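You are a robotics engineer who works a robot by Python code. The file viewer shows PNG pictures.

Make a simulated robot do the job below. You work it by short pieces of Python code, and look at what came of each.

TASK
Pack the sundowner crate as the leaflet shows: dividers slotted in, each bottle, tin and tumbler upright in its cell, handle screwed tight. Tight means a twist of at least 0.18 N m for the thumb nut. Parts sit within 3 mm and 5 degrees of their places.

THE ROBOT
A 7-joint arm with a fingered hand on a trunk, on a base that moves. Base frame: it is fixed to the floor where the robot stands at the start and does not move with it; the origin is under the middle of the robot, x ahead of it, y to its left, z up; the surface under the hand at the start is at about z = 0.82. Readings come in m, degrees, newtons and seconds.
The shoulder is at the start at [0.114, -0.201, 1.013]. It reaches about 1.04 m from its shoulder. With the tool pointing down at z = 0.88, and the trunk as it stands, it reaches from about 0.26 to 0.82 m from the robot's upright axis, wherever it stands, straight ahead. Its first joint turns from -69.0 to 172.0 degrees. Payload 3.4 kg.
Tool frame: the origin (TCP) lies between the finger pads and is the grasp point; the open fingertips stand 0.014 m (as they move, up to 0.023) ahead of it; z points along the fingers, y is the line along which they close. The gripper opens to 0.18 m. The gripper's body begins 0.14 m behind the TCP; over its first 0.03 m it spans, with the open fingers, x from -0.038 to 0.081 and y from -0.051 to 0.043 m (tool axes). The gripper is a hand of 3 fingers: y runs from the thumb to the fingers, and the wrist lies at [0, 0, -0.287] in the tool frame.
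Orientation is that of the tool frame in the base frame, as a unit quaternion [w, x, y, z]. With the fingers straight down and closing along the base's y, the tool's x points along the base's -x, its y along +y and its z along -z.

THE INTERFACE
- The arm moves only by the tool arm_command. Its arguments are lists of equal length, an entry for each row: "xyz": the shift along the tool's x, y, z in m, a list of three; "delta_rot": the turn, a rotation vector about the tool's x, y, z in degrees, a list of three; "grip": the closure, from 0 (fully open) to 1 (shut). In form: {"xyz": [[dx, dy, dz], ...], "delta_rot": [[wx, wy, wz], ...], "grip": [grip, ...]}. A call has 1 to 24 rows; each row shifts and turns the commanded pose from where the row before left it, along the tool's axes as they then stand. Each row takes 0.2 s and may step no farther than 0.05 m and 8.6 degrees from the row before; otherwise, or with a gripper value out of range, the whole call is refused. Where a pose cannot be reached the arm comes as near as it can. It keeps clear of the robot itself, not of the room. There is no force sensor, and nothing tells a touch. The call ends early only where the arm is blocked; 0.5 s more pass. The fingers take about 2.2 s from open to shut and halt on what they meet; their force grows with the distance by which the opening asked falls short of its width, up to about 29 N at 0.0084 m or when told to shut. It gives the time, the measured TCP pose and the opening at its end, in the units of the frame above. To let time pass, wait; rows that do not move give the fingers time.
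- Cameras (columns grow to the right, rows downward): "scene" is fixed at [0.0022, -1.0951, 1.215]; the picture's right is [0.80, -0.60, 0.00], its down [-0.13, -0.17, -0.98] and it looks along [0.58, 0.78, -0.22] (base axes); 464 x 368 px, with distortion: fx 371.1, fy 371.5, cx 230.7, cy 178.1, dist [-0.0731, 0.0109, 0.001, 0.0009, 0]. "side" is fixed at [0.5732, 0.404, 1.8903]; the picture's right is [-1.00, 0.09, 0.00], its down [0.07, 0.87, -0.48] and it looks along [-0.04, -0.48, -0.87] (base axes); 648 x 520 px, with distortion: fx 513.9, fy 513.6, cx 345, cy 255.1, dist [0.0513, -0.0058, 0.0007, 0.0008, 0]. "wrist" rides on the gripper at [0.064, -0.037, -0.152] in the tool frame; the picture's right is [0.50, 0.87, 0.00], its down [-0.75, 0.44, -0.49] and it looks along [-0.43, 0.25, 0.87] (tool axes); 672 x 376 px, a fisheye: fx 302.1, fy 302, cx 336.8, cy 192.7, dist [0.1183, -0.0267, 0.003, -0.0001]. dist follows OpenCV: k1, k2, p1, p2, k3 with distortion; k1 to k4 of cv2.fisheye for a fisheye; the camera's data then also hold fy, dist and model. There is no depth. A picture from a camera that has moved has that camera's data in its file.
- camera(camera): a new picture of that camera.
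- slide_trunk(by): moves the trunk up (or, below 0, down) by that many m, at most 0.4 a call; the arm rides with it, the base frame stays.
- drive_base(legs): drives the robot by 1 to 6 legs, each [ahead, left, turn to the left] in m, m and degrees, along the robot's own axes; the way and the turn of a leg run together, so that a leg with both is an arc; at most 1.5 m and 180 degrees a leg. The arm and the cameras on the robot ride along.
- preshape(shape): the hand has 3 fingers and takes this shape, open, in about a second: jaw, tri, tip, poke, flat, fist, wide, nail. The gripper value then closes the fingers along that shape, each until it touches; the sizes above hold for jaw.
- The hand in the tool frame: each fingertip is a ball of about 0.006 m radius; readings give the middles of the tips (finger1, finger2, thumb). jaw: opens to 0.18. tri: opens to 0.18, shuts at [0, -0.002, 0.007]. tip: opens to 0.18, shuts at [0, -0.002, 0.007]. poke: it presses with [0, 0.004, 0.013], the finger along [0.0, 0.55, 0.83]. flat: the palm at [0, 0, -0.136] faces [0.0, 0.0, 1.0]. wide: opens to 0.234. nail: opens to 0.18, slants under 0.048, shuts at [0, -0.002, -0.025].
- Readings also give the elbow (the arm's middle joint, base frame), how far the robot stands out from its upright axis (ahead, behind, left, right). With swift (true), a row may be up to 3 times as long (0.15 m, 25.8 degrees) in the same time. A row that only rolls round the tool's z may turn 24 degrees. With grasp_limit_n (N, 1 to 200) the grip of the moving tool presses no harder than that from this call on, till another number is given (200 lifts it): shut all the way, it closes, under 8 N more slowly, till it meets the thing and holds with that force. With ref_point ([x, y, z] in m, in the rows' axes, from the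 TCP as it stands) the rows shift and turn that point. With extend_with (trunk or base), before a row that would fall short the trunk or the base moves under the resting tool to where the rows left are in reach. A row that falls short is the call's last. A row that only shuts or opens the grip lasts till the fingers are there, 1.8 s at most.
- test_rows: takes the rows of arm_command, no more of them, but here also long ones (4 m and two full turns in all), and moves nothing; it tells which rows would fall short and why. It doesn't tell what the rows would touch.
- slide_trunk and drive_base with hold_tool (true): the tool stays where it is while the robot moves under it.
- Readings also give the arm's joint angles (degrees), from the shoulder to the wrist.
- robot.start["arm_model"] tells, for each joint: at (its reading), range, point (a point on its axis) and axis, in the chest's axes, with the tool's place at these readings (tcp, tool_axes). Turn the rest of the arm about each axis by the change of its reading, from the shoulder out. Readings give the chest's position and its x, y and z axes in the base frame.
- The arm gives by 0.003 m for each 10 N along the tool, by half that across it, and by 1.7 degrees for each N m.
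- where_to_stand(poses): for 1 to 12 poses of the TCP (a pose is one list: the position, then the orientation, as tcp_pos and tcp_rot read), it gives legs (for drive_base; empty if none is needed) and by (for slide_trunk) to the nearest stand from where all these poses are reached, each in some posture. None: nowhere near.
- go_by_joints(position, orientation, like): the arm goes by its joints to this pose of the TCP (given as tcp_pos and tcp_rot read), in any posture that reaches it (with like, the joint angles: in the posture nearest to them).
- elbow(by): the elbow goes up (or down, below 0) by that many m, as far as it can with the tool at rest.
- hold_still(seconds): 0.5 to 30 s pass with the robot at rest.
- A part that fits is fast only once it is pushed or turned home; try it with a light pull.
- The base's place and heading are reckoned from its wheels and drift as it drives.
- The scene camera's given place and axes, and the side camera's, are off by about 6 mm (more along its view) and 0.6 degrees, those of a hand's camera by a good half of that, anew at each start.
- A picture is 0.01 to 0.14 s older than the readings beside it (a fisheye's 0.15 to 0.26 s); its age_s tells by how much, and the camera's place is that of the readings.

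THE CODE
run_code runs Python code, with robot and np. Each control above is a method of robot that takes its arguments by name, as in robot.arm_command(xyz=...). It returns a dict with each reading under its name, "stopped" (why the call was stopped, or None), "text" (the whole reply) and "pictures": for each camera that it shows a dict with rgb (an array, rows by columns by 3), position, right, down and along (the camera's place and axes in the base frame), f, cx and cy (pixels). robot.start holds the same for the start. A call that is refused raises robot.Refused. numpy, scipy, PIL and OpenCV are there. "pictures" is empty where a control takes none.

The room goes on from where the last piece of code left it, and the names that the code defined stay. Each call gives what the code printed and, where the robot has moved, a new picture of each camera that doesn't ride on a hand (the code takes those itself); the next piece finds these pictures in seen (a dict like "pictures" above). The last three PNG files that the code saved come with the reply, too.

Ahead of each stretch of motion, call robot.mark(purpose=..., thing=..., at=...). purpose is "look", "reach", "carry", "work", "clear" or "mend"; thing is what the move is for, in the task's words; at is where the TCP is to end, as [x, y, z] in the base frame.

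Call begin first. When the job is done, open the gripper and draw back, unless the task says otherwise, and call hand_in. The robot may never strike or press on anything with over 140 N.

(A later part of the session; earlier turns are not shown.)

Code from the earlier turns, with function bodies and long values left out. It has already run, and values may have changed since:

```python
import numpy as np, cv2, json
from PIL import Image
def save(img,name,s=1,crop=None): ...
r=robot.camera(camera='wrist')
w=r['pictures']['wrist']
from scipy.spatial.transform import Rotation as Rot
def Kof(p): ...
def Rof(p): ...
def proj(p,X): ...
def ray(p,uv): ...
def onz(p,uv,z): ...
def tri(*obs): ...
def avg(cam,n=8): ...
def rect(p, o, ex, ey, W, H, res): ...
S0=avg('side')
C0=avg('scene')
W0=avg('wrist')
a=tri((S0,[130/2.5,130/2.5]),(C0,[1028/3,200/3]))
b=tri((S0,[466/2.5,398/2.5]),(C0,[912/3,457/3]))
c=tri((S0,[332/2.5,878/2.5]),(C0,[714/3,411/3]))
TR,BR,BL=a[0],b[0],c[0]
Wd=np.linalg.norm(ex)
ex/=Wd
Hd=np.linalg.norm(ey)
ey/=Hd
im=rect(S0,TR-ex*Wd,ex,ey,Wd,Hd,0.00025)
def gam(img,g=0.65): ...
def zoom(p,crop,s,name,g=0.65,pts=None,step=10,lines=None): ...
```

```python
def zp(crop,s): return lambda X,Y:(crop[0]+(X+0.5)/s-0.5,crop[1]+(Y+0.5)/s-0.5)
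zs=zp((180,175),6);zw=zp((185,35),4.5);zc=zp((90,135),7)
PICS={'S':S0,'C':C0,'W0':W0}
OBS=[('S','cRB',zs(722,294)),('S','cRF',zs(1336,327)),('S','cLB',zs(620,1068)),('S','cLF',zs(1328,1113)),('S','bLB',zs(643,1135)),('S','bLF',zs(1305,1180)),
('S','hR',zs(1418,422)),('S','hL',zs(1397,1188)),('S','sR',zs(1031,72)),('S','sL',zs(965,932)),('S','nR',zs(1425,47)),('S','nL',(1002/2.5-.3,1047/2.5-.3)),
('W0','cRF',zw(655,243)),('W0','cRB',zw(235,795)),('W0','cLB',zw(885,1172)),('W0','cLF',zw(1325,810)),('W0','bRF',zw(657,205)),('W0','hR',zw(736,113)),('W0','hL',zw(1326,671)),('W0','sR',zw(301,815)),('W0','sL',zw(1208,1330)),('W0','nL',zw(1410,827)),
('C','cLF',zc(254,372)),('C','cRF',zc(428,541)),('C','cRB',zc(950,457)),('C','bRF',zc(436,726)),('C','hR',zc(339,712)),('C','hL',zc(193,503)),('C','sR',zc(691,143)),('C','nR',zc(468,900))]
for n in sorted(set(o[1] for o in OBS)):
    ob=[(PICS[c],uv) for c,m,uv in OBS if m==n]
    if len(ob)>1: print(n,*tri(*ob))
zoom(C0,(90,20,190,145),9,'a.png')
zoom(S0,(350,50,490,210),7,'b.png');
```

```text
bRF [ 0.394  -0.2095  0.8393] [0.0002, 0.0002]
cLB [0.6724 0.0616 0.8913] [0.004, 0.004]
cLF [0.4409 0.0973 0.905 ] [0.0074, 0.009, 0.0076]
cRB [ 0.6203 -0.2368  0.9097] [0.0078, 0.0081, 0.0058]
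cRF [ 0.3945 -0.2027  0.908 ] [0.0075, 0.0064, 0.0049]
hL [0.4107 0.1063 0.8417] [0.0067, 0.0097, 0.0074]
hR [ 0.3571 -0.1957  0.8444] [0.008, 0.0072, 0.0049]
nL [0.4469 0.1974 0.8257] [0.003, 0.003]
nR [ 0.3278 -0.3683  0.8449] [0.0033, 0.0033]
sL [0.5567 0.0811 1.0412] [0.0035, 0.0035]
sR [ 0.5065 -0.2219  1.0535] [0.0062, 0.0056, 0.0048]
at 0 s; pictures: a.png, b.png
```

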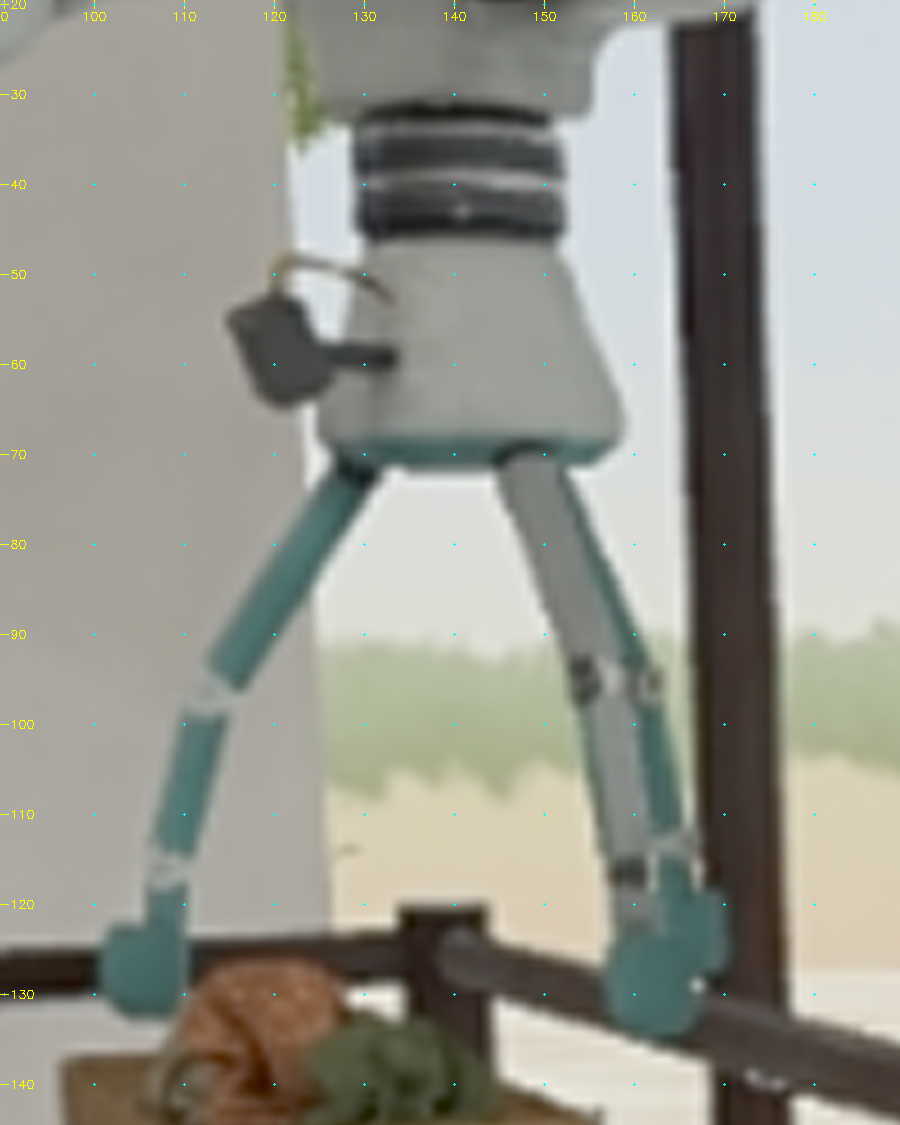

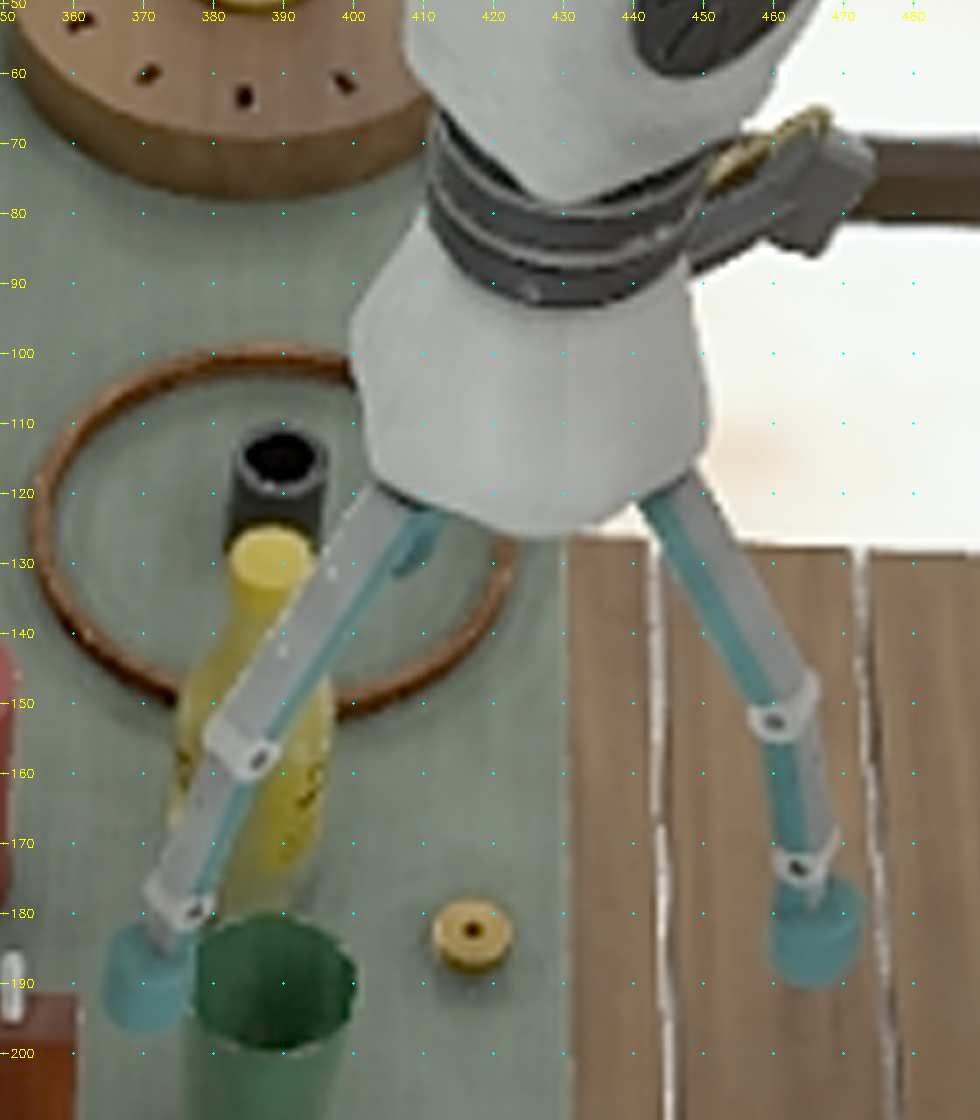

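```python
from scipy.optimize import least_squares
def q2R(q): return Rot.from_quat([q[1],q[2],q[3],q[0]]).as_matrix()
def R2q(R):
    x,y,z,w=Rot.from_matrix(R).as_quat(); return [w,x,y,z]
st=robot.start
W0['tcp']=np.array(st['tcp_pos']);W0['R']=q2R(st['tcp_rot'])
def corr(p,d,e=None):
    # d: shift (camera axes) and turn (camera axes, rad); e: extra world shift/turn of the hand
    q=dict(p);R=Rof(p);pos=p['position']+R.T@d[:3];R=Rot.from_rotvec(d[3:]).as_matrix().T@R
    if e is not None:
        E=Rot.from_rotvec(e[3:]).as_matrix(); pos=p['tcp']+E@(pos-p['tcp'])+e[:3]; R=R@E.T
    q['position']=pos;q['right'],q['down'],q['along']=R;return q
def Rz(a): c,s=np.cos(a),np.sin(a); return np.array([[c,-s,0],[s,c,0],[0,0,1.]])
class BA:
    def __init__(s): s.v={};s.pr={}
    def add(s,n,val,sig=None,mean=None):
        s.v[n]=np.atleast_1d(np.array(val,float))
        if sig is not None: s.pr[n]=(s.v[n].copy() if mean is None else np.array(mean,float),np.array(sig,float))
    def solve(s,fn,free=None,loss='soft_l1'):
        ks=list(s.v) if free is None else free; ix=np.cumsum([0]+[len(s.v[k]) for k in ks])
        def un(x):
            d=dict(s.v); d.update({k:x[ix[i]:ix[i+1]] for i,k in enumerate(ks)}); return d
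        def f(x):
            d=un(x); return np.concatenate([fn(d)]+[(d[k]-s.pr[k][0])/s.pr[k][1] for k in ks if k in s.pr])
        r=least_squares(f,np.concatenate([s.v[k] for k in ks]),x_scale=0.01,loss=loss,f_scale=2.0)
        s.v=un(r.x); sd=np.sqrt(np.diag(np.linalg.pinv(r.jac.T@r.jac))); s.sd={k:sd[ix[i]:ix[i+1]] for i,k in enumerate(ks)}; return r
B=BA();dg=np.pi/180
B.add('dS',np.zeros(6),[.006,.006,.012,.6*dg,.6*dg,.6*dg]);B.add('dC',np.zeros(6),[.006,.006,.012,.6*dg,.6*dg,.6*dg]);B.add('dW',np.zeros(6),[.003,.003,.004,.35*dg,.35*dg,.35*dg])
B.add('crate',[0.53,-0.07,-8*dg]);B.add('zt',0.82,0.01);B.add('dim',[0.113,0.15,0.075]);B.add('stud',[0.155,0.22]);B.add('bar',[0.38,-0.045,-10*dg,0.012]);B.add('nR',[0.33,-0.37,0.835]);B.add('nL',[0.447,0.197,0.835])
def P(v,n):
    cx,cy,a=v['crate'];zt=v['zt'][0];w,l,h=v['dim'];T=lambda x,y,z:np.array([cx,cy,zt])+Rz(a)@np.array([x,y,z])
    if n[0] in 'cb' and len(n)==3: return T(w if n[2]=='B' else -w,l if n[1]=='L' else -l,h if n[0]=='c' else 0)
    if n in('sL','sR'): return T(0,v['stud'][0]*(1 if n=='sL' else -1),v['stud'][1])
    if n in('hL','hR'):
        b=v['bar'];return np.array([b[0],b[1],zt])+Rz(b[2])@np.array([0,v['stud'][0]*(1 if n=='hL' else -1),b[3]])
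    return v[n]
def cams(v): return {k:corr(p,v['dS'] if k=='S' else v['dC'] if k=='C' else v['dW']) for k,p in PICS.items()}
def res(v):
    cs=cams(v); return np.concatenate([(proj(cs[c],P(v,n))[0]-uv)/0.5 for c,n,uv in OBS]+[[(v['nR'][2]-v['nL'][2])/0.0005]])
r=B.solve(res)
for k in B.v: print(k,B.v[k],B.sd[k])
print([(o[0],o[1],np.round(e*.5,1).tolist()) for o,e in zip(OBS,res(B.v)[:-1].reshape(-1,2))])
cs=cams(B.v)
tips=W0['tcp']+np.array(st['fingertips'])@W0['R'].T
zoom(cs['C'],(90,20,190,145),9,'a.png',pts=proj(cs['C'],tips))
zoom(cs['S'],(350,50,490,210),7,'b.png',pts=proj(cs['S'],tips));zoom(cs['W0'],(0,0,672,376),2.4,'c.png',pts=proj(cs['W0'],tips),step=50);
```

```text
dS [-0.0015 -0.0022  0.0097  0.003  -0.0019  0.0006] [0.0043 0.0044 0.0085 0.0034 0.0032 0.0042]
dC [ 0.002   0.0022 -0.01   -0.0094  0.0019  0.0072] [0.0047 0.0045 0.0092 0.0042 0.0043 0.0044]
dW [ 0.0016  0.0006  0.0002 -0.0043  0.0042  0.0007] [0.0028 0.0027 0.0034 0.003  0.0034 0.0038]
crate [ 0.5329 -0.0727 -0.1526] [0.0033 0.0034 0.0043]
zt [0.8253] [0.0049]
dim [0.1156 0.1514 0.0759] [0.001  0.0014 0.0016]
stud [0.153  0.2222] [0.0014 0.0025]
bar [ 0.3846 -0.0474 -0.1766  0.012 ] [0.0031 0.0035 0.0048 0.0016]
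nR [ 0.3266 -0.3784  0.8372] [0.0032 0.0036 0.0047]
nL [0.4481 0.1919 0.8372] [0.0036 0.0049 0.0047]
[('S', 'cRB', [-0.0, -0.1]), ('S', 'cRF', [-0.2, 0.1]), ('S', 'cLB', [0.0, -0.3]), ('S', 'cLF', [-0.7, -0.1]), ('S', 'bLB', [0.0, 0.3]), ('S', 'bLF', [-0.2, 0.0]), ('S', 'hR', [0.0, -0.1]), ('S', 'hL', [0.1, -0.0]), ('S', 'sR', [-0.0, 0.1]), ('S', 'sL', [0.1, 0.0]), ('S', 'nR', [0.2, 0.1]), ('S', 'nL', [0.5, 0.1]), ('W0', 'cRF', [-0.2, 0.2]), ('W0', 'cRB', [0.4, 0.0]), ('W0', 'cLB', [0.1, 0.2]), ('W0', 'cLF', [0.1, -0.2]), ('W0', 'bRF', [0.1, -0.7]), ('W0', 'hR', [0.0, 0.2]), ('W0', 'hL', [-0.0, -0.1]), ('W0', 'sR', [-0.1, -0.0]), ('W0', 'sL', [0.1, 0.1]), ('W0', 'nL', [-0.4, 0.2]), ('C', 'cLF', [-0.4, -0.1]), ('C', 'cRF', [-0.4, 0.0]), ('C', 'cRB', [0.4, 0.3]), ('C', 'bRF', [0.0, -0.3]), ('C', 'hR', [-0.2, 0.0]), ('C', 'hL', [0.3, 0.0]), ('C', 'sR', [0.1, 0.1]), ('C', 'nR', [0.2, -0.0])]
at 0 s; pictures: a.png, b.png, c.png
```

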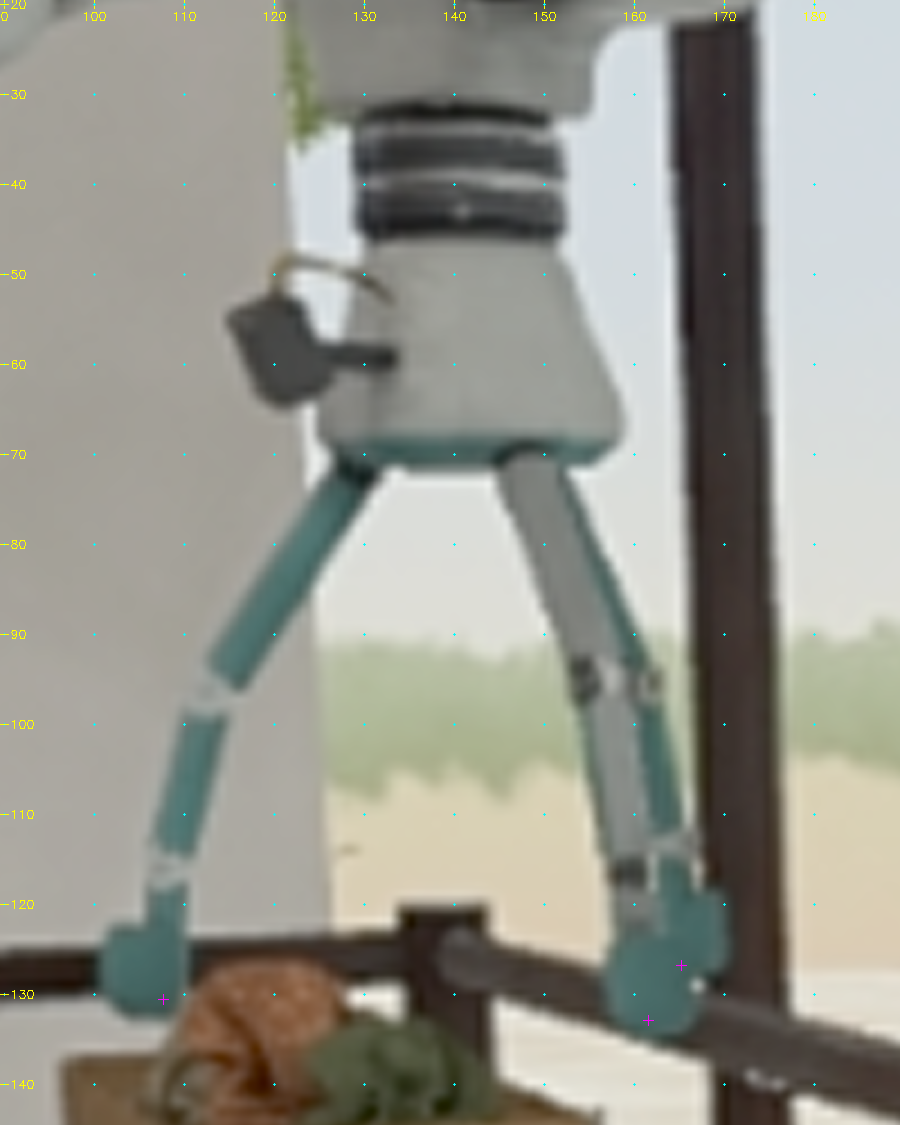

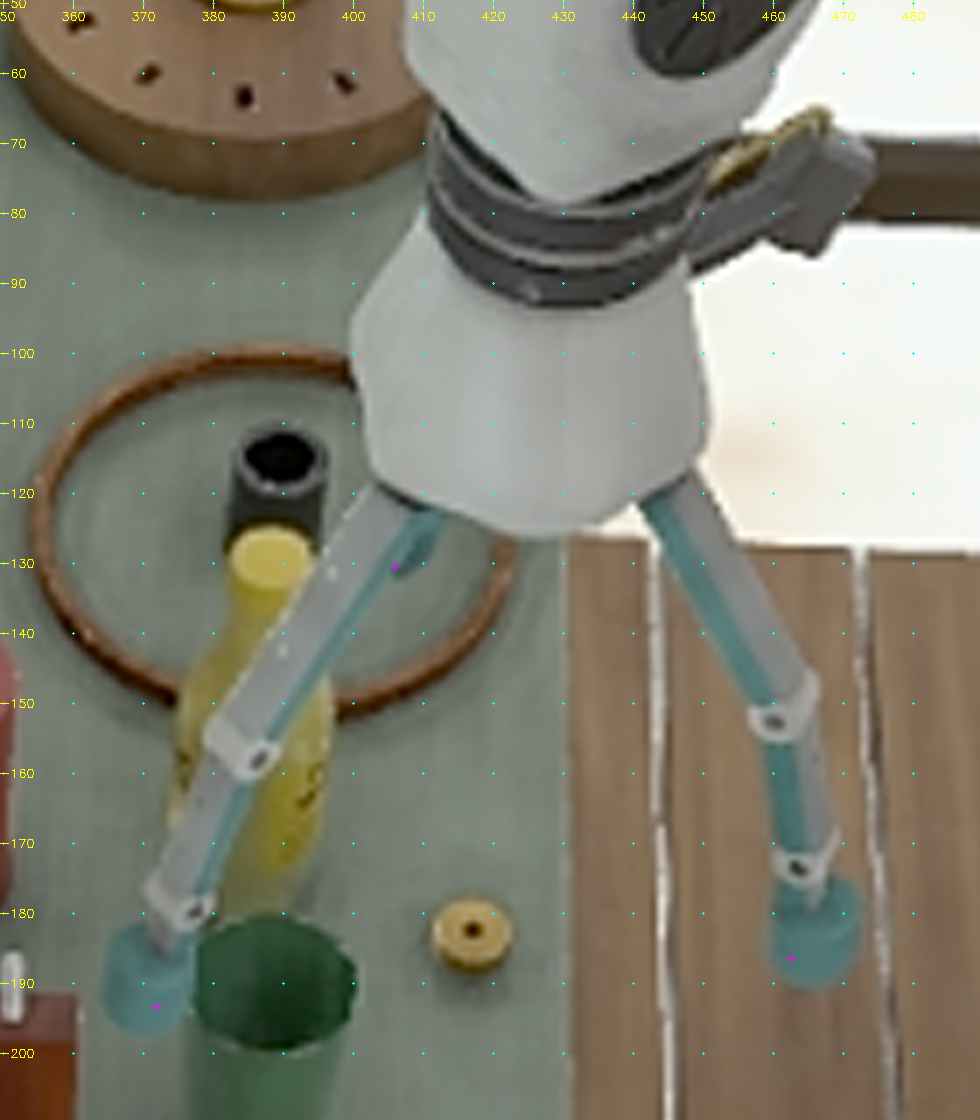

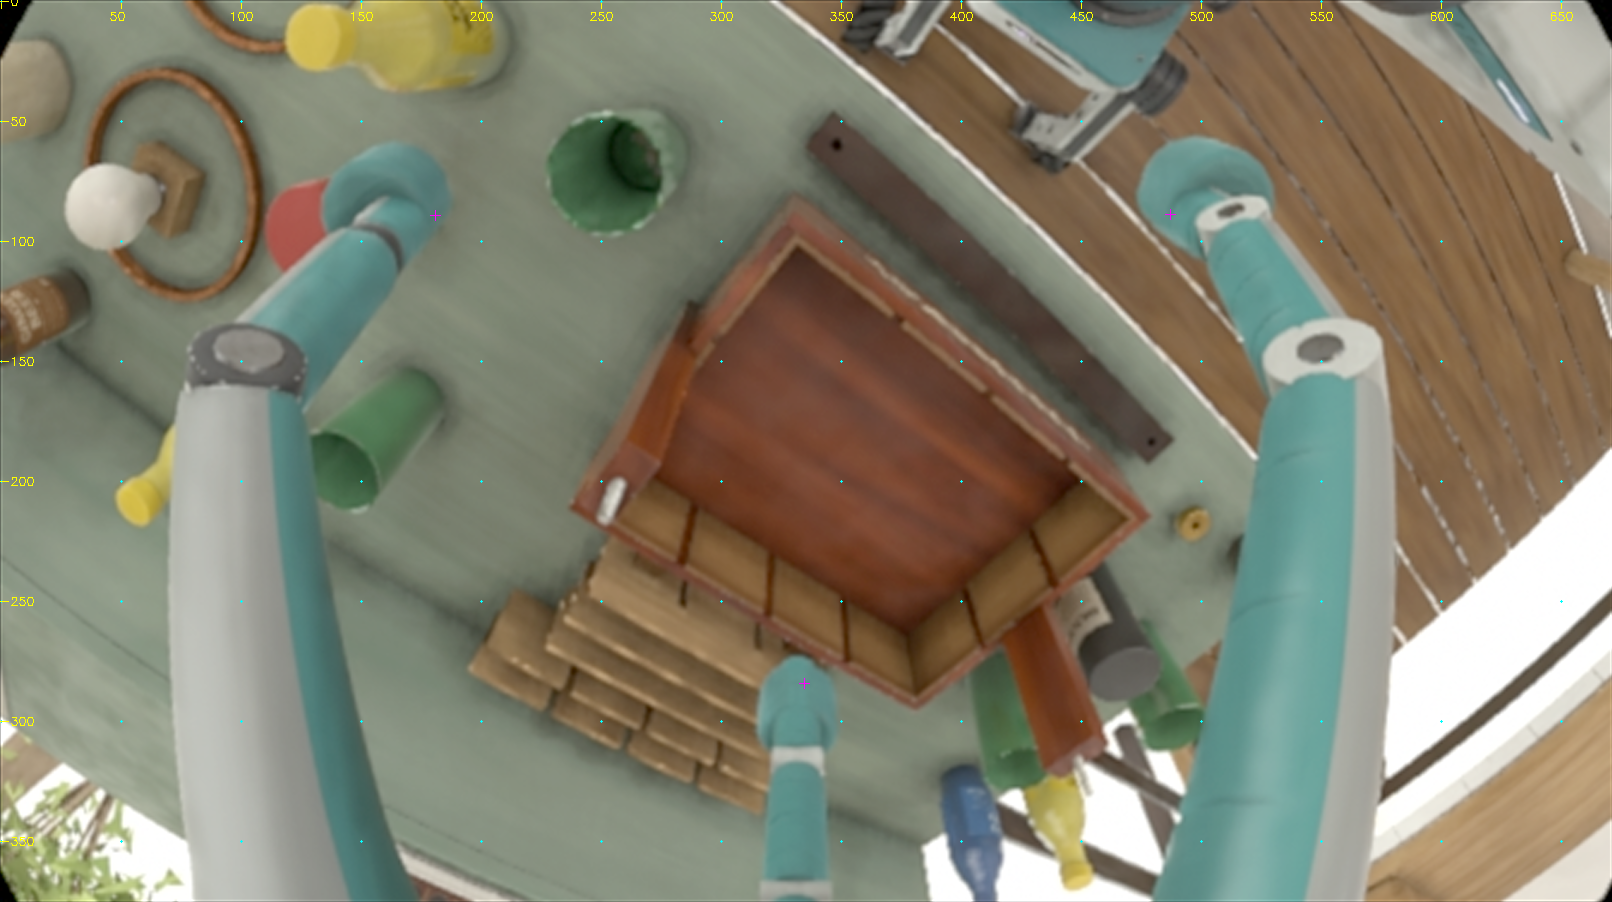

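```python
cs=cams(B.v);S,C,W=cs['S'],cs['C'],cs['W0']
for n,s_,w_,c_ in [('L1R',(219,290),(47,1098),(1315,400)),('L2R',(308,294),(78,1055),(1238,405)),('S1R',(380,380),(192,1053),(1148,402)),('S2R',(470,385),(225,1003),(1090,415)),('S3R',(562,390),(272,945),(1022,420)),
  ('L1L',(50,1000),None,(1015,290)),('L2L',(150,1012),None,(963,293)),('S1L',(272,918),None,(938,318)),('S2L',(372,925),None,(880,325)),('S3L',(472,930),None,(820,333))]:
    ob=[(S,zs(*s_)),(C,zc(*c_))]+([(W,zw(*w_))] if w_ else [])
    print(n,*tri(*ob))
zt=B.v['zt'][0]
f25=lambda X,Y:(X/2.5-.3,Y/2.5-.3);f3=lambda X,Y:(X/3-.33,Y/3-.33)
print('wall foot',onz(S,[f25(372,1220),f25(500,600),f25(612,230)],zt))
print('ledge corner',tri((S,f25(258,1195)),(C,f3(647,407))))
print('table front',onz(S,[f25(1090,1275),f25(1078,330)],zt))
zoom(S,(0,150,330,520),4,'a.png',step=20)
zoom(C,(200,90,464,330),5.5,'b.png',step=20);
```

```text
L1R [ 0.8149 -0.2612  0.8988] [0.0021, 0.0018, 0.0005]
L2R [ 0.778  -0.2537  0.9018] [0.0017, 0.0019, 0.0023]
S1R [ 0.7533 -0.2147  0.8989] [0.001, 0.001, 0.0001]
S2R [ 0.7209 -0.2113  0.8974] [0.0018, 0.0014, 0.0004]
S3R [ 0.6856 -0.2053  0.8984] [0.001, 0.0026, 0.0019]
L1L [0.8574 0.0192 0.8976] [0.0016, 0.0016]
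L2L [0.825  0.026  0.8987] [0.0003, 0.0003]
S1L [ 0.7862 -0.0046  0.896 ] [0.0006, 0.0006]
S2L [0.7525 0.001  0.8961] [0.0006, 0.0006]
S3L [0.7184 0.006  0.8961] [0.0011, 0.0011]
wall foot [[ 0.932   0.2702  0.8253]
 [ 0.8683 -0.2636  0.8253]
 [ 0.7656 -0.7476  0.8253]]
ledge corner (array([0.9367, 0.2718, 1.0269]), [0.0035, 0.0035])
table front [[ 0.4065  0.3532  0.8253]
 [ 0.2615 -0.5532  0.8253]]
at 0 s; pictures: a.png, b.png
```

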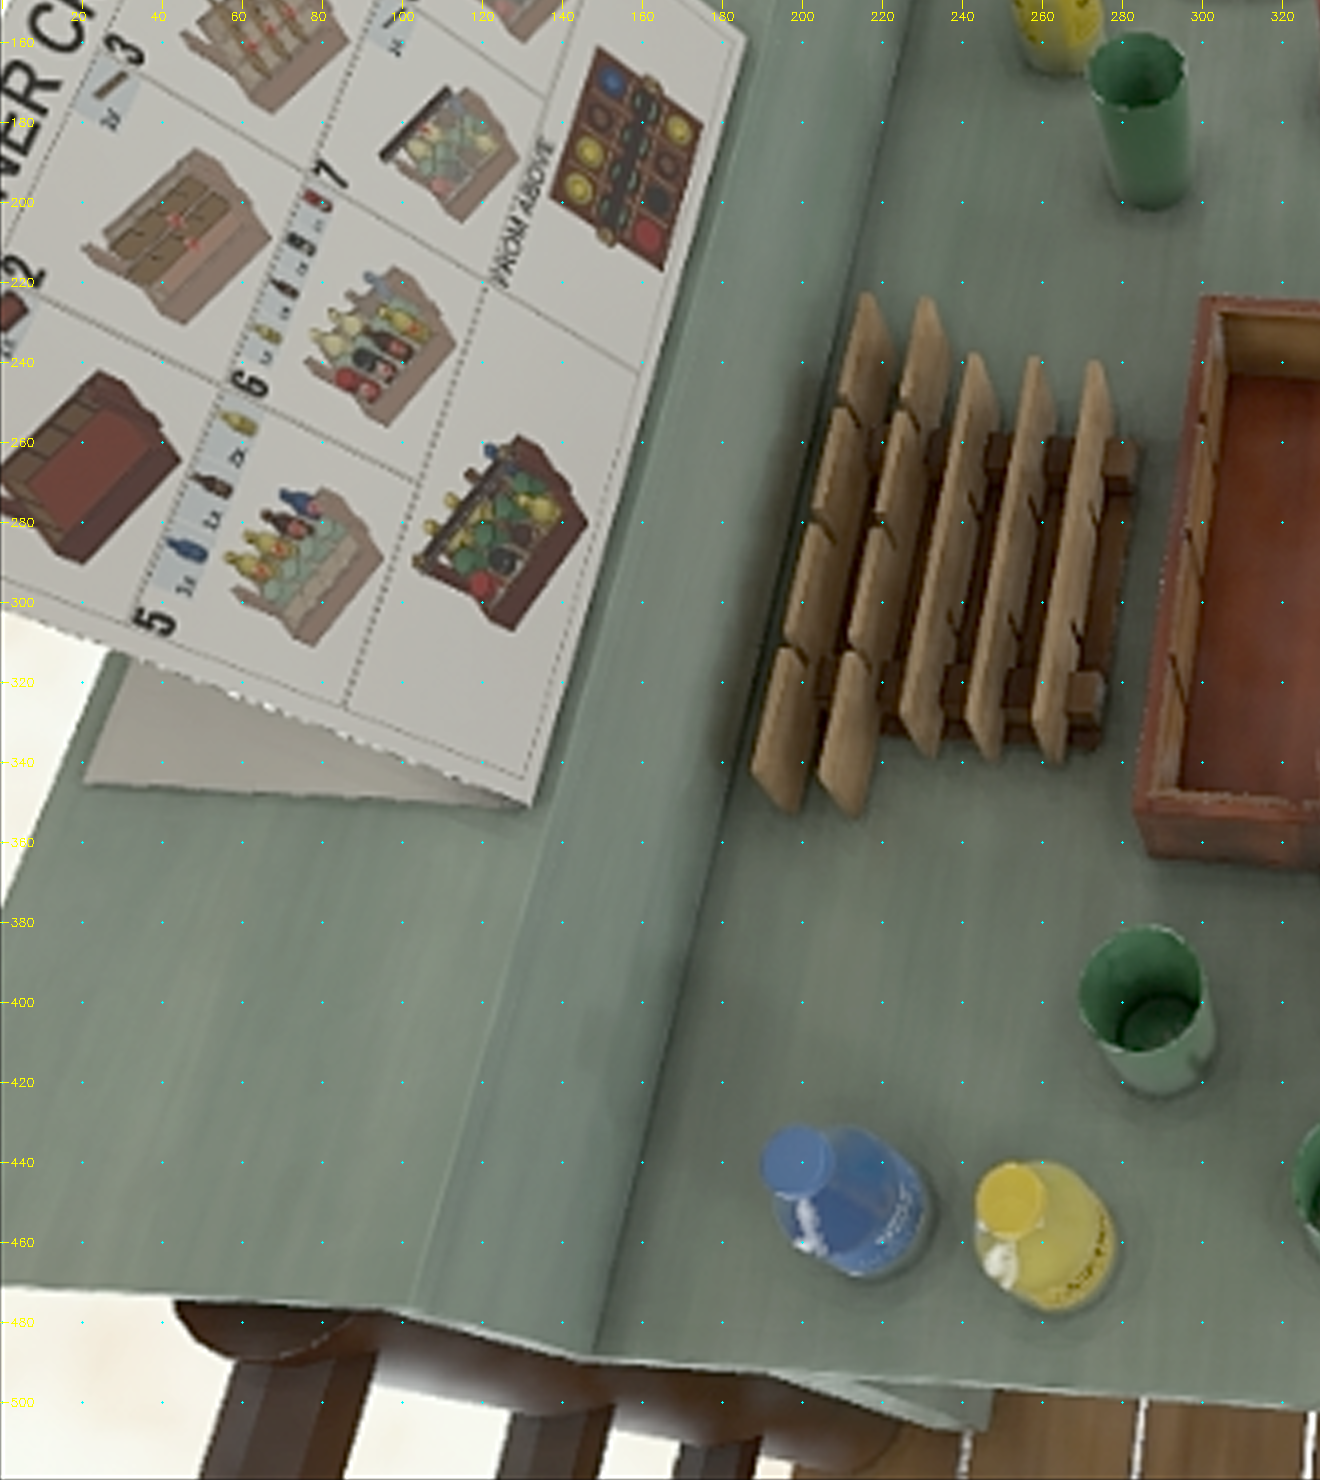

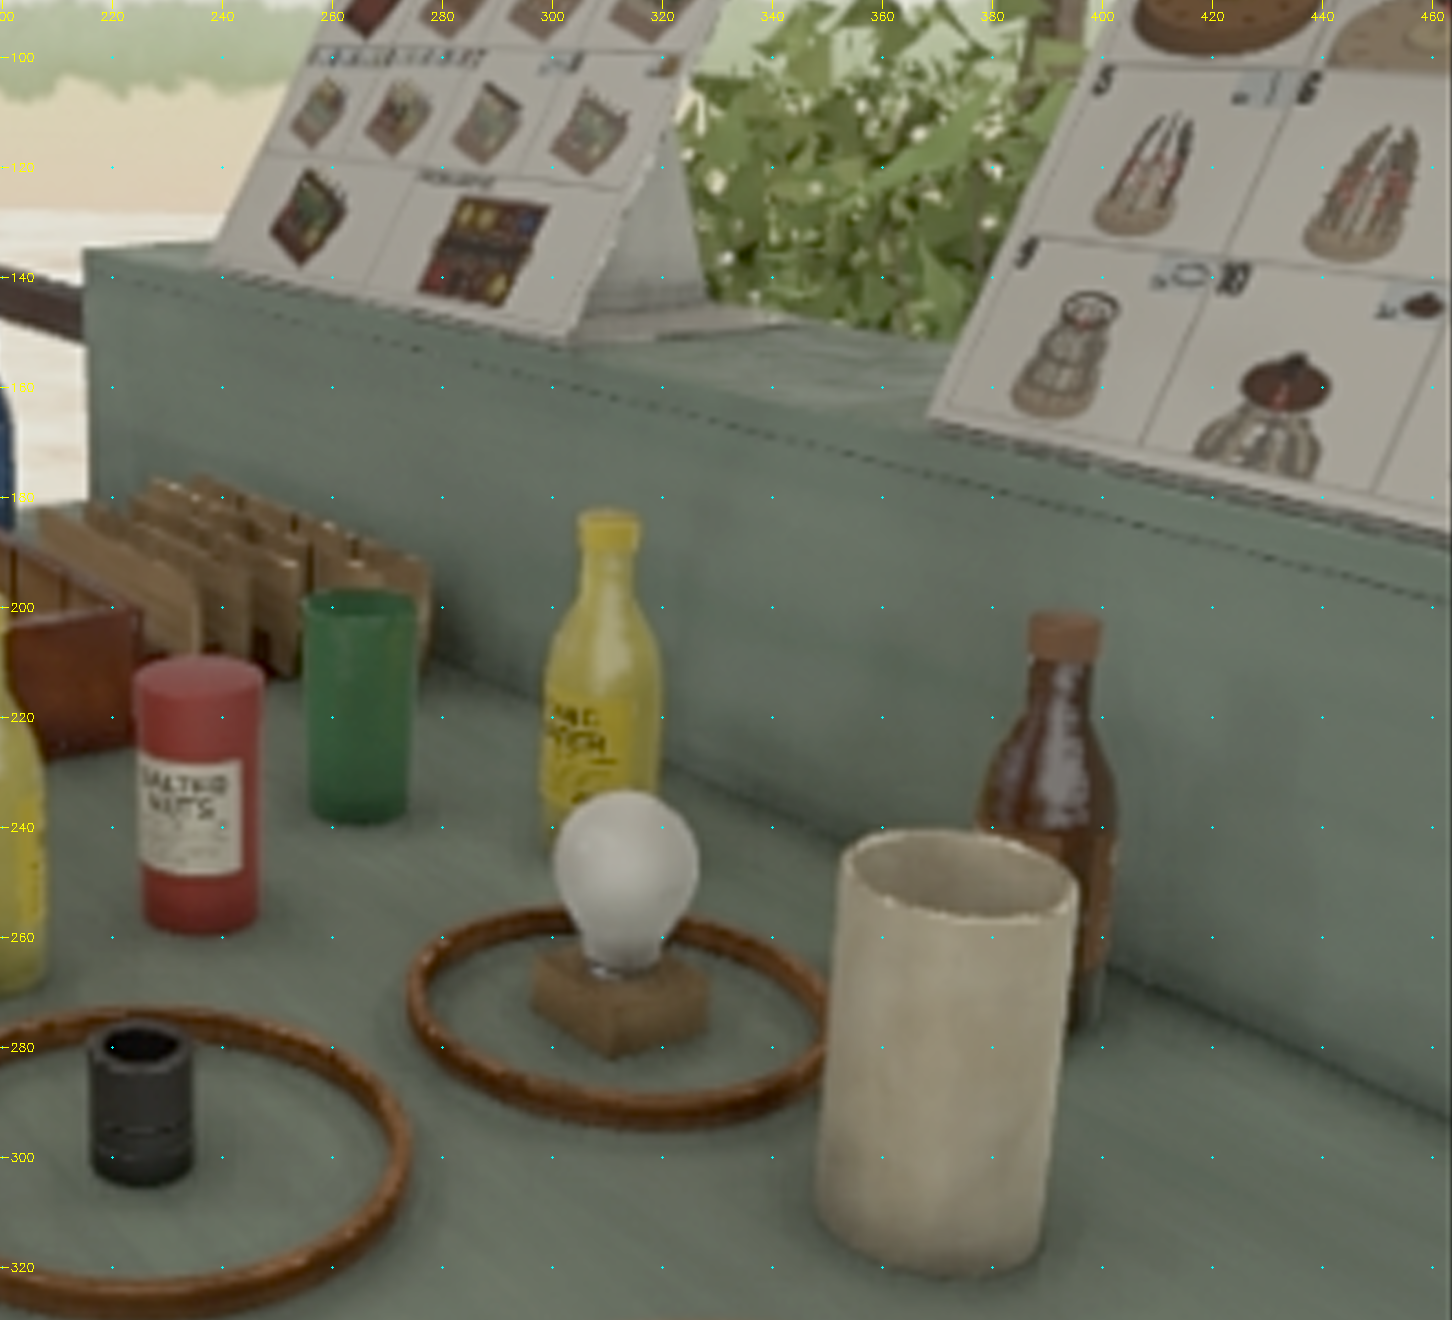

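```python
zoom(S,(230,35,440,235),7,'a.png')
zoom(S,(180,365,440,495),6,'b.png');
```

```text
at 0 s; pictures: a.png, b.png
```

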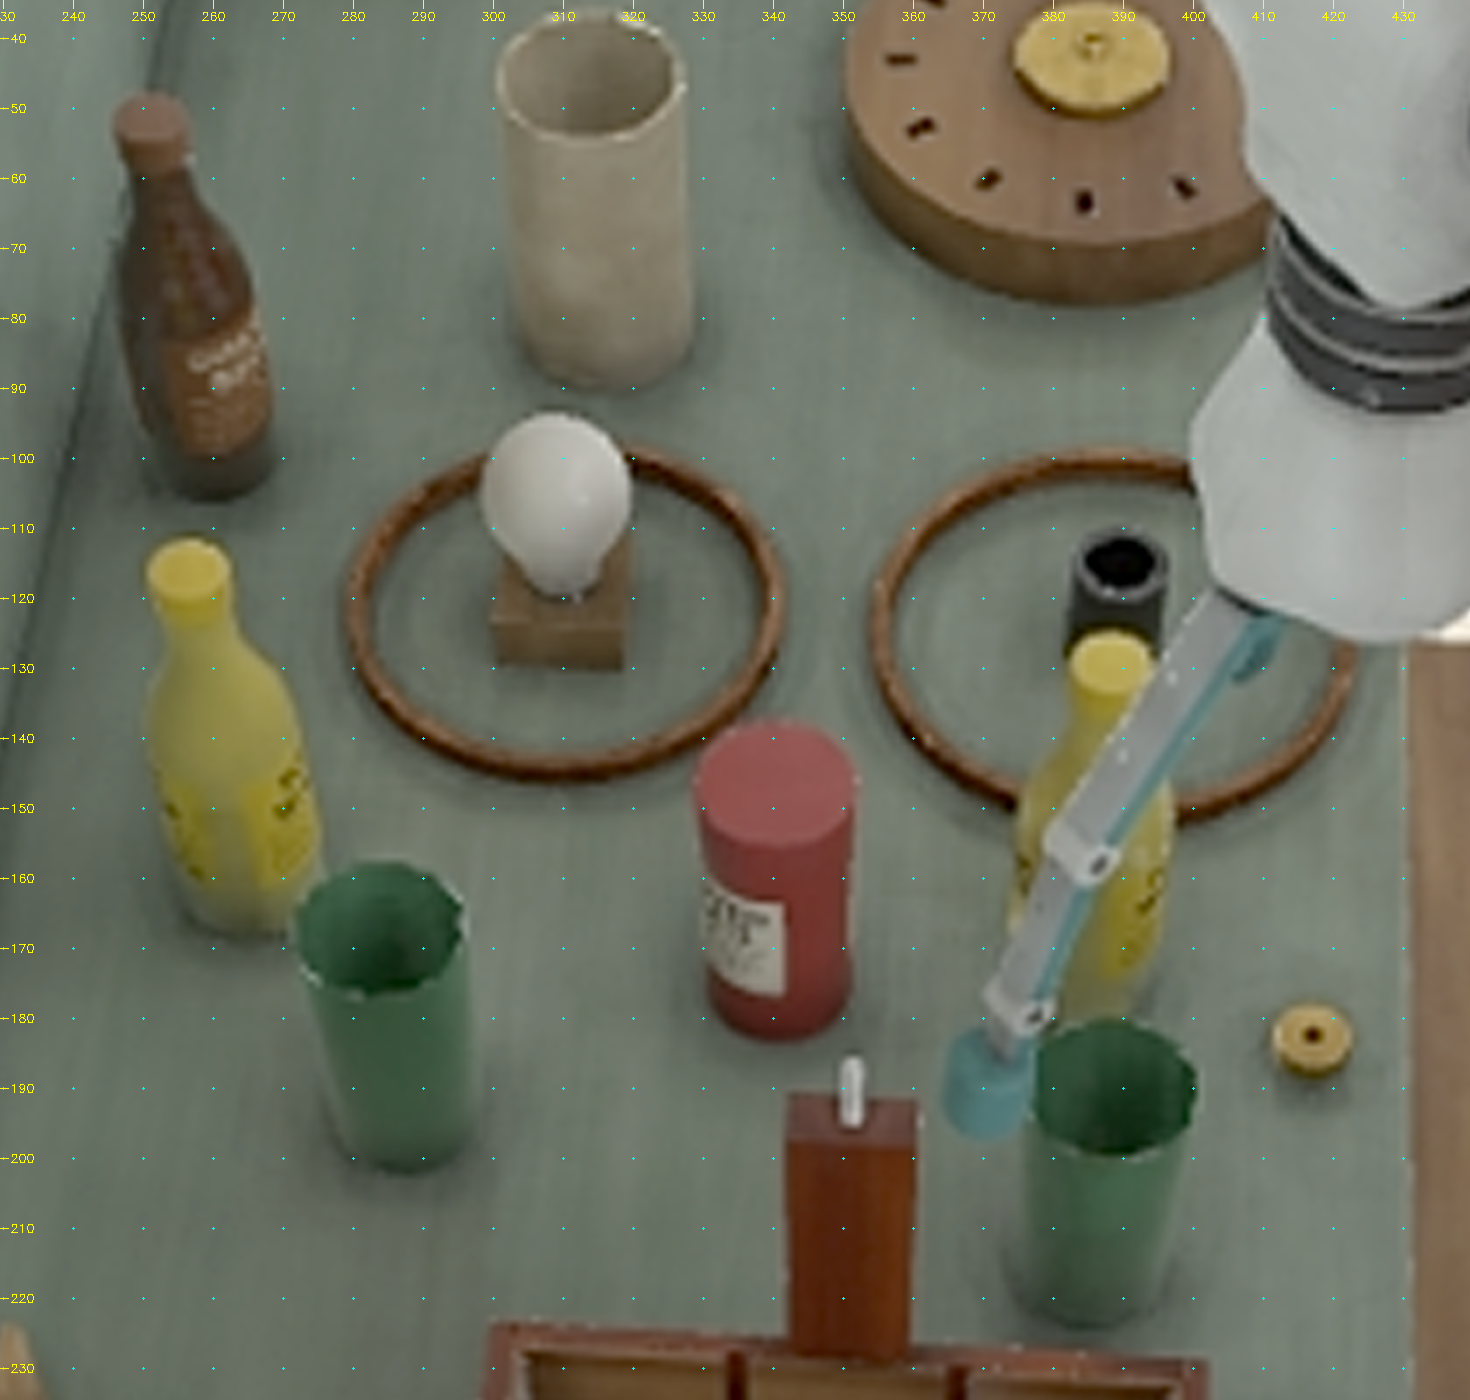

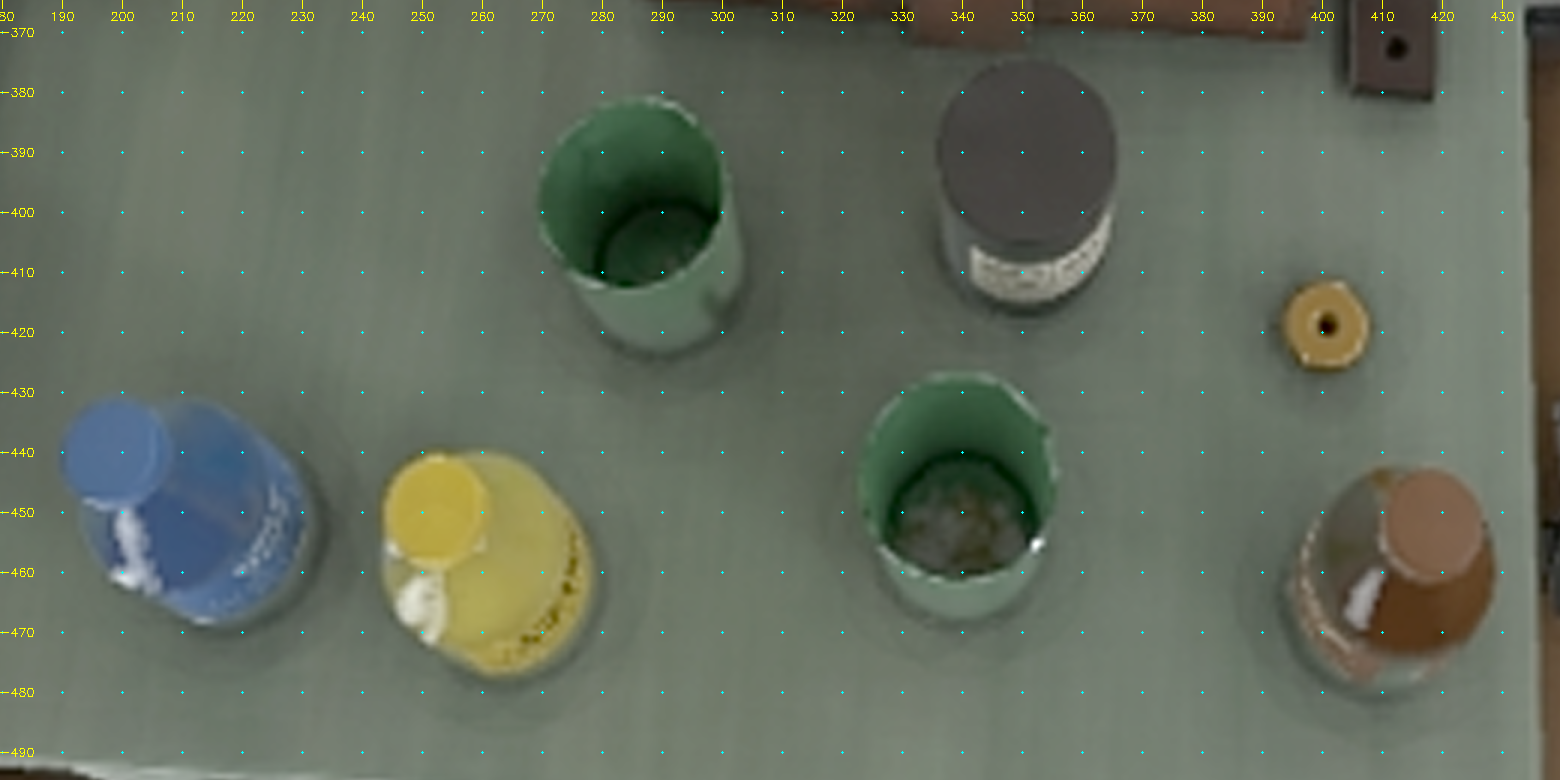

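```python
za=zp((230,35),7);zb=zp((180,365),6);zc2=zp((200,90),5.5)
IT={}
for n,s_,c_,wpx in [('brR',za(151,116),zc2(1065,620),73/7),('yRf',za(189,570),zc2(609,515),83/7),('yRn',za(1111,661),zc(733,443),84/7),('red',za(776,782),zc(1022,543),163/7),('tRf',za(380,927),zc(1228,452),168/7),('tRn',za(1114,1087),zc(582,513),168/7),
 ('brL',zb(1432,521),zc(122,152),103/6),('yL',zb(435,503),zc(592,103),101/6),('blue',zb(114,447),zc(741,97),103/6)]:
    X,e=tri((S,s_),(C,c_));IT[n]=X
    print(n,X,e,'h',round(X[2]-zt,4),'dia',round(wpx/S['f']*((X-S['position'])@S['along']),4))
    OBS+=[('S',n,s_),('C',n,c_)];B.add(n,X)
for n,s_,z,wpx in [('tLf',zb(634,193),IT['tRf'][2],190/6),('tLn',zb(960,475),IT['tRf'][2],195/6),('black',zb(1027,151),IT['red'][2],180/6)]:
    X=onz(S,s_,z);IT[n]=X;print(n,X,round(wpx/S['f']*((X-S['position'])@S['along']),4))
AM=robot.start['arm_model']
AT=np.array(AM['at']);PT=np.array(AM['point']);AX=np.array(AM['axis']);AX/=np.linalg.norm(AX,axis=1)[:,None];RNG=np.array(AM['range'])
def fk(q,chest=None):
    R=np.eye(3);t=np.zeros(3);pts=[]
    for i in range(7):
        pts.append(R@PT[i]+t)
        Ri=Rot.from_rotvec(AX[i]*(q[i]-AT[i])*dg).as_matrix(); t=t+R@(PT[i]-Ri@PT[i]);R=R@Ri
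    p=R@np.array(AM['tcp'])+t;Rt=R@np.array(AM['tool_axes']).T
    if chest is not None:
        cp,cR=chest;p=cp+cR@p;Rt=cR@Rt;pts=[cp+cR@a for a in pts]
    return p,Rt,np.array(pts)
def chestof(r): return np.array(r['chest position']),np.array(r['chest axes']).T
print(fk(AT,chestof(st)))
def Rdown(yawy,tilt=0,tdir=None):
    # tool pointing down, tool y along heading yawy (deg); fingers leaned by tilt toward heading tdir
    y=np.array([np.cos(yawy*dg),np.sin(yawy*dg),0]);z=np.array([0,0,-1.]);R=np.c_[np.cross(y,z),y,z]
    if tilt:
        d=np.array([np.cos(tdir*dg),np.sin(tdir*dg),0]);R=Rot.from_rotvec(np.cross(z,d)*tilt*dg).as_matrix()@R
    return R
pose=lambda p,R:[float(a) for a in p]+[float(a) for a in R2q(R)]
for n,p,R in [('L1',[0.836,-0.121,0.895],Rdown(-8.8,7,-8.8)),('L2',[0.802,-0.114,0.895],Rdown(-8.8))]+[(n,X-[0,0,0.01],Rdown(0)) for n,X in IT.items()]:
    r=robot.where_to_stand(poses=[pose(p,R)]);print(n,r['text'])
```

```text
brR [ 0.7202 -0.713   0.9878] [0.0002, 0.0002] h 0.1625 dia 0.0267
yRf [ 0.7082 -0.4911  0.9883] [0.0009, 0.0009] h 0.163 dia 0.0279
yRn [ 0.4056 -0.4233  0.9886] [0.0002, 0.0002] h 0.1633 dia 0.0277
red [ 0.5162 -0.4289  0.9345] [0.0001, 0.0001] h 0.1092 dia 0.0558
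tRf [ 0.6536 -0.381   0.9311] [0.0004, 0.0004] h 0.1058 dia 0.0563
tRn [ 0.4173 -0.2944  0.9307] [0.0006, 0.0006] h 0.1055 dia 0.0548
brL [0.4451 0.2748 0.9862] [0.0002, 0.0002] h 0.1609 dia 0.0283
yL [0.7162 0.247  0.9892] [0.0007, 0.0007] h 0.1639 dia 0.0278
blue [0.8045 0.2239 0.9869] [0.0007, 0.0007] h 0.1616 dia 0.0286
tLf [0.6651 0.1541 0.9311] 0.0583
tLn [0.5724 0.2435 0.9311] 0.0573
black [0.5445 0.1527 0.9345] 0.0553
(array([ 0.3935, -0.194 ,  1.1324]), array([[-1.    ,  0.0004,  0.0023],
       [ 0.0003,  1.    , -0.0014],
       [-0.0023, -0.0014, -1.    ]]), array([[ 0.114 , -0.1268,  1.0132],
       [ 0.114 , -0.2017,  1.0132],
       [ 0.1036, -0.2645,  1.1094],
       [ 0.1075, -0.3999,  1.3444],
       [ 0.2108, -0.3627,  1.3878],
       [ 0.3928, -0.1937,  1.4196],
       [ 0.3929, -0.1937,  1.3646]]))
L1 legs: [[0.15, 0.0, 0.0]]
by: 0.0
L2 legs: [[0.15, 0.0, 0.0]]
by: 0.0
brR legs: [[0.225, -0.15, 0.0]]
by: 0.0
yRf legs: [[0.15, 0.0, 0.0]]
by: 0.0
yRn legs: []
by: 0.0
red legs: []
by: 0.0
tRf legs: []
by: 0.0
tRn legs: []
by: 0.0
brL legs: [[0.075, 0.0, 0.0]]
by: 0.0
yL legs: [[0.15, 0.15, 0.0]]
by: 0.0
blue legs: [[0.15, 0.15, 0.0], [0.0, 0.0, 15.0]]
by: 0.0
tLf legs: [[0.075, 0.075, 0.0]]
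by: 0.0
tLn legs: [[0.075, 0.075, 0.0]]
by: 0.0
black legs: []
by: 0.0
at 0 s; pictures: scene, side
```

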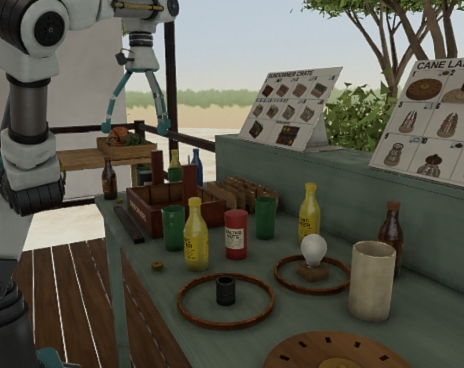

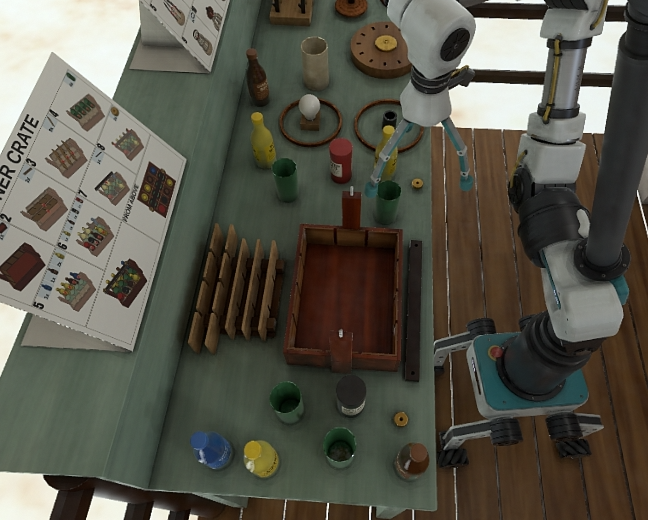

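```python
def fkfast(q):
    R=np.eye(3);t=np.zeros(3);pts=[];axs=[]
    for i in range(7):
        pts.append(R@PT[i]+t);axs.append(R@AX[i])
        a=(q[i]-AT[i])*dg;k=AX[i];Kx=np.array([[0,-k[2],k[1]],[k[2],0,-k[0]],[-k[1],k[0],0]]);Ri=np.eye(3)+np.sin(a)*Kx+(1-np.cos(a))*Kx@Kx
        t=t+R@(PT[i]-Ri@PT[i]);R=R@Ri
    return R@TCP0+t,R@RT0,np.array(pts),np.array(axs)
TCP0=np.array(AM['tcp']);RT0=np.array(AM['tool_axes']).T;u_,s_,v_=np.linalg.svd(RT0);RT0=u_@v_
def ik(p,R,chest,q0,it=80,mid=0.0):
    cp,cR=chest;pc=cR.T@(np.array(p)-cp);Rc=cR.T@R;q=np.array(q0,float)
    for k in range(it):
        pp,RR,pts,axs=fkfast(q);e=np.r_[pc-pp,0.3*Rot.from_matrix(Rc@RR.T).as_rotvec()]
        if np.linalg.norm(e)<2e-5 and (k>25 or not mid):break
        J=np.r_[np.cross(axs,pp-pts).T,0.3*axs.T]
        act=np.ones(7)
        for _ in range(3):
            Ja=J*act;Jp=Ja.T@np.linalg.inv(Ja@Ja.T+1e-4*np.eye(6));dq=Jp@e/dg
            if mid and k<25:
                m=(q-RNG.mean(1))/(RNG[:,1]-RNG[:,0])*2;dq+=act*((np.eye(7)-Jp@Ja)@(-mid*m**5))
            bad=((q+dq>RNG[:,1])&(q>=RNG[:,1]-1e-6))|((q+dq<RNG[:,0])&(q<=RNG[:,0]+1e-6))
            if not bad.any():break
            act[bad]=0
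        dq*=min(1,15/np.abs(dq).max());q=np.clip(q+dq,RNG[:,0],RNG[:,1])
    return q,np.linalg.norm(e)
ch0=chestof(st)
def shifted(ch,dx,dy=0,dz=0): return ch[0]+[dx,dy,dz],ch[1]
for dx in(0.1,0.14):
  for yaw in(-8.8,171.2):
    for n,p,tl in [('L1',[0.831,-0.155,0.89],6),('L1up',[0.80,-0.155,0.99],0),('L2',[0.80,-0.15,0.89],0),('crate',[0.53,-0.07,0.99],0),('cratedn',[0.5,-0.07,0.89],0)]:
        q0=AT.copy();q0[6]=170 if yaw<0 else 30
        q,e=ik(p,Rdown(yaw,tl,-8.8),shifted(ch0,dx),q0,mid=20);print(dx,yaw,n,q.round(0),round(e,4))
print(robot.where_to_stand(poses=[pose([0.831,-0.155,0.89],Rdown(-8.8,6,-8.8)),pose([0.8,-0.155,1.0],Rdown(-8.8)),pose([0.5,-0.1,0.89],Rdown(-8.8)),pose([0.5,-0.1,1.0],Rdown(-8.8))])['text'])
print(robot.where_to_stand(poses=[pose(IT[n]+[0,0,d],Rdown(0)) for n in('blue','brR','yRn','brL','yL') for d in(0,0.12)])['text'])
```

```text
0.1 -8.8 L1 [-18. 147.  12.  86. -15.  51. 172.] 0.1425
0.1 -8.8 L1up [-13. 147.  15.  79. -17.  70. 172.] 0.1579
0.1 -8.8 L2 [-18. 147.  11.  87. -14.  56. 172.] 0.1473
0.1 -8.8 crate [ 24. 147.  -6. 130.  -7.  52. 172.] 0.187
0.1 -8.8 cratedn [ 18. 147. -12. 144.  -9.  31. 172.] 0.1672
0.1 171.2 L1 [-55. 147.  87.  69. -84.  96.  44.] 0.0
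0.1 171.2 L1up [-50. 147.  93.  62. -79. 110.  44.] 0.028
0.1 171.2 L2 [-53. 147.  83.  69. -77.  99.  45.] 0.0
0.1 171.2 crate [-15. 144.  63. 112. -45.  86.  71.] 0.0
0.1 171.2 cratedn [-22. 142.  63. 125. -55.  76.  82.] 0.0
0.14 -8.8 L1 [-13. 147.   7.  95. -14.  47. 172.] 0.1395
0.14 -8.8 L1up [ -7. 147.  10.  87. -15.  67. 172.] 0.1551
0.14 -8.8 L2 [-12. 147.   6.  95. -13.  53. 172.] 0.1442
0.14 -8.8 crate [ 30. 147.  -9. 135.  -8.  53. 172.] 0.1887
0.14 -8.8 cratedn [ 21. 147. -14. 144. -10.  36. 172.] 0.1698
0.14 171.2 L1 [-36. 146.  57.  79. -64.  81.  46.] 0.0
0.14 171.2 L1up [-37. 147.  71.  71. -63. 101.  44.] 0.0
0.14 171.2 L2 [-36. 147.  56.  80. -59.  84.  45.] 0.0
0.14 171.2 crate [-11. 143.  63. 117. -43.  85.  75.] 0.0
0.14 171.2 cratedn [-20. 142.  64. 130. -53.  74.  86.] 0.0
legs: [[0.15, 0.0, 0.0]]
by: 0.0
legs: [[0.225, 0.0, 0.0], [0.0, 0.0, 30.0]]
by: 0.3
at 0 s; pictures: scene, side
```

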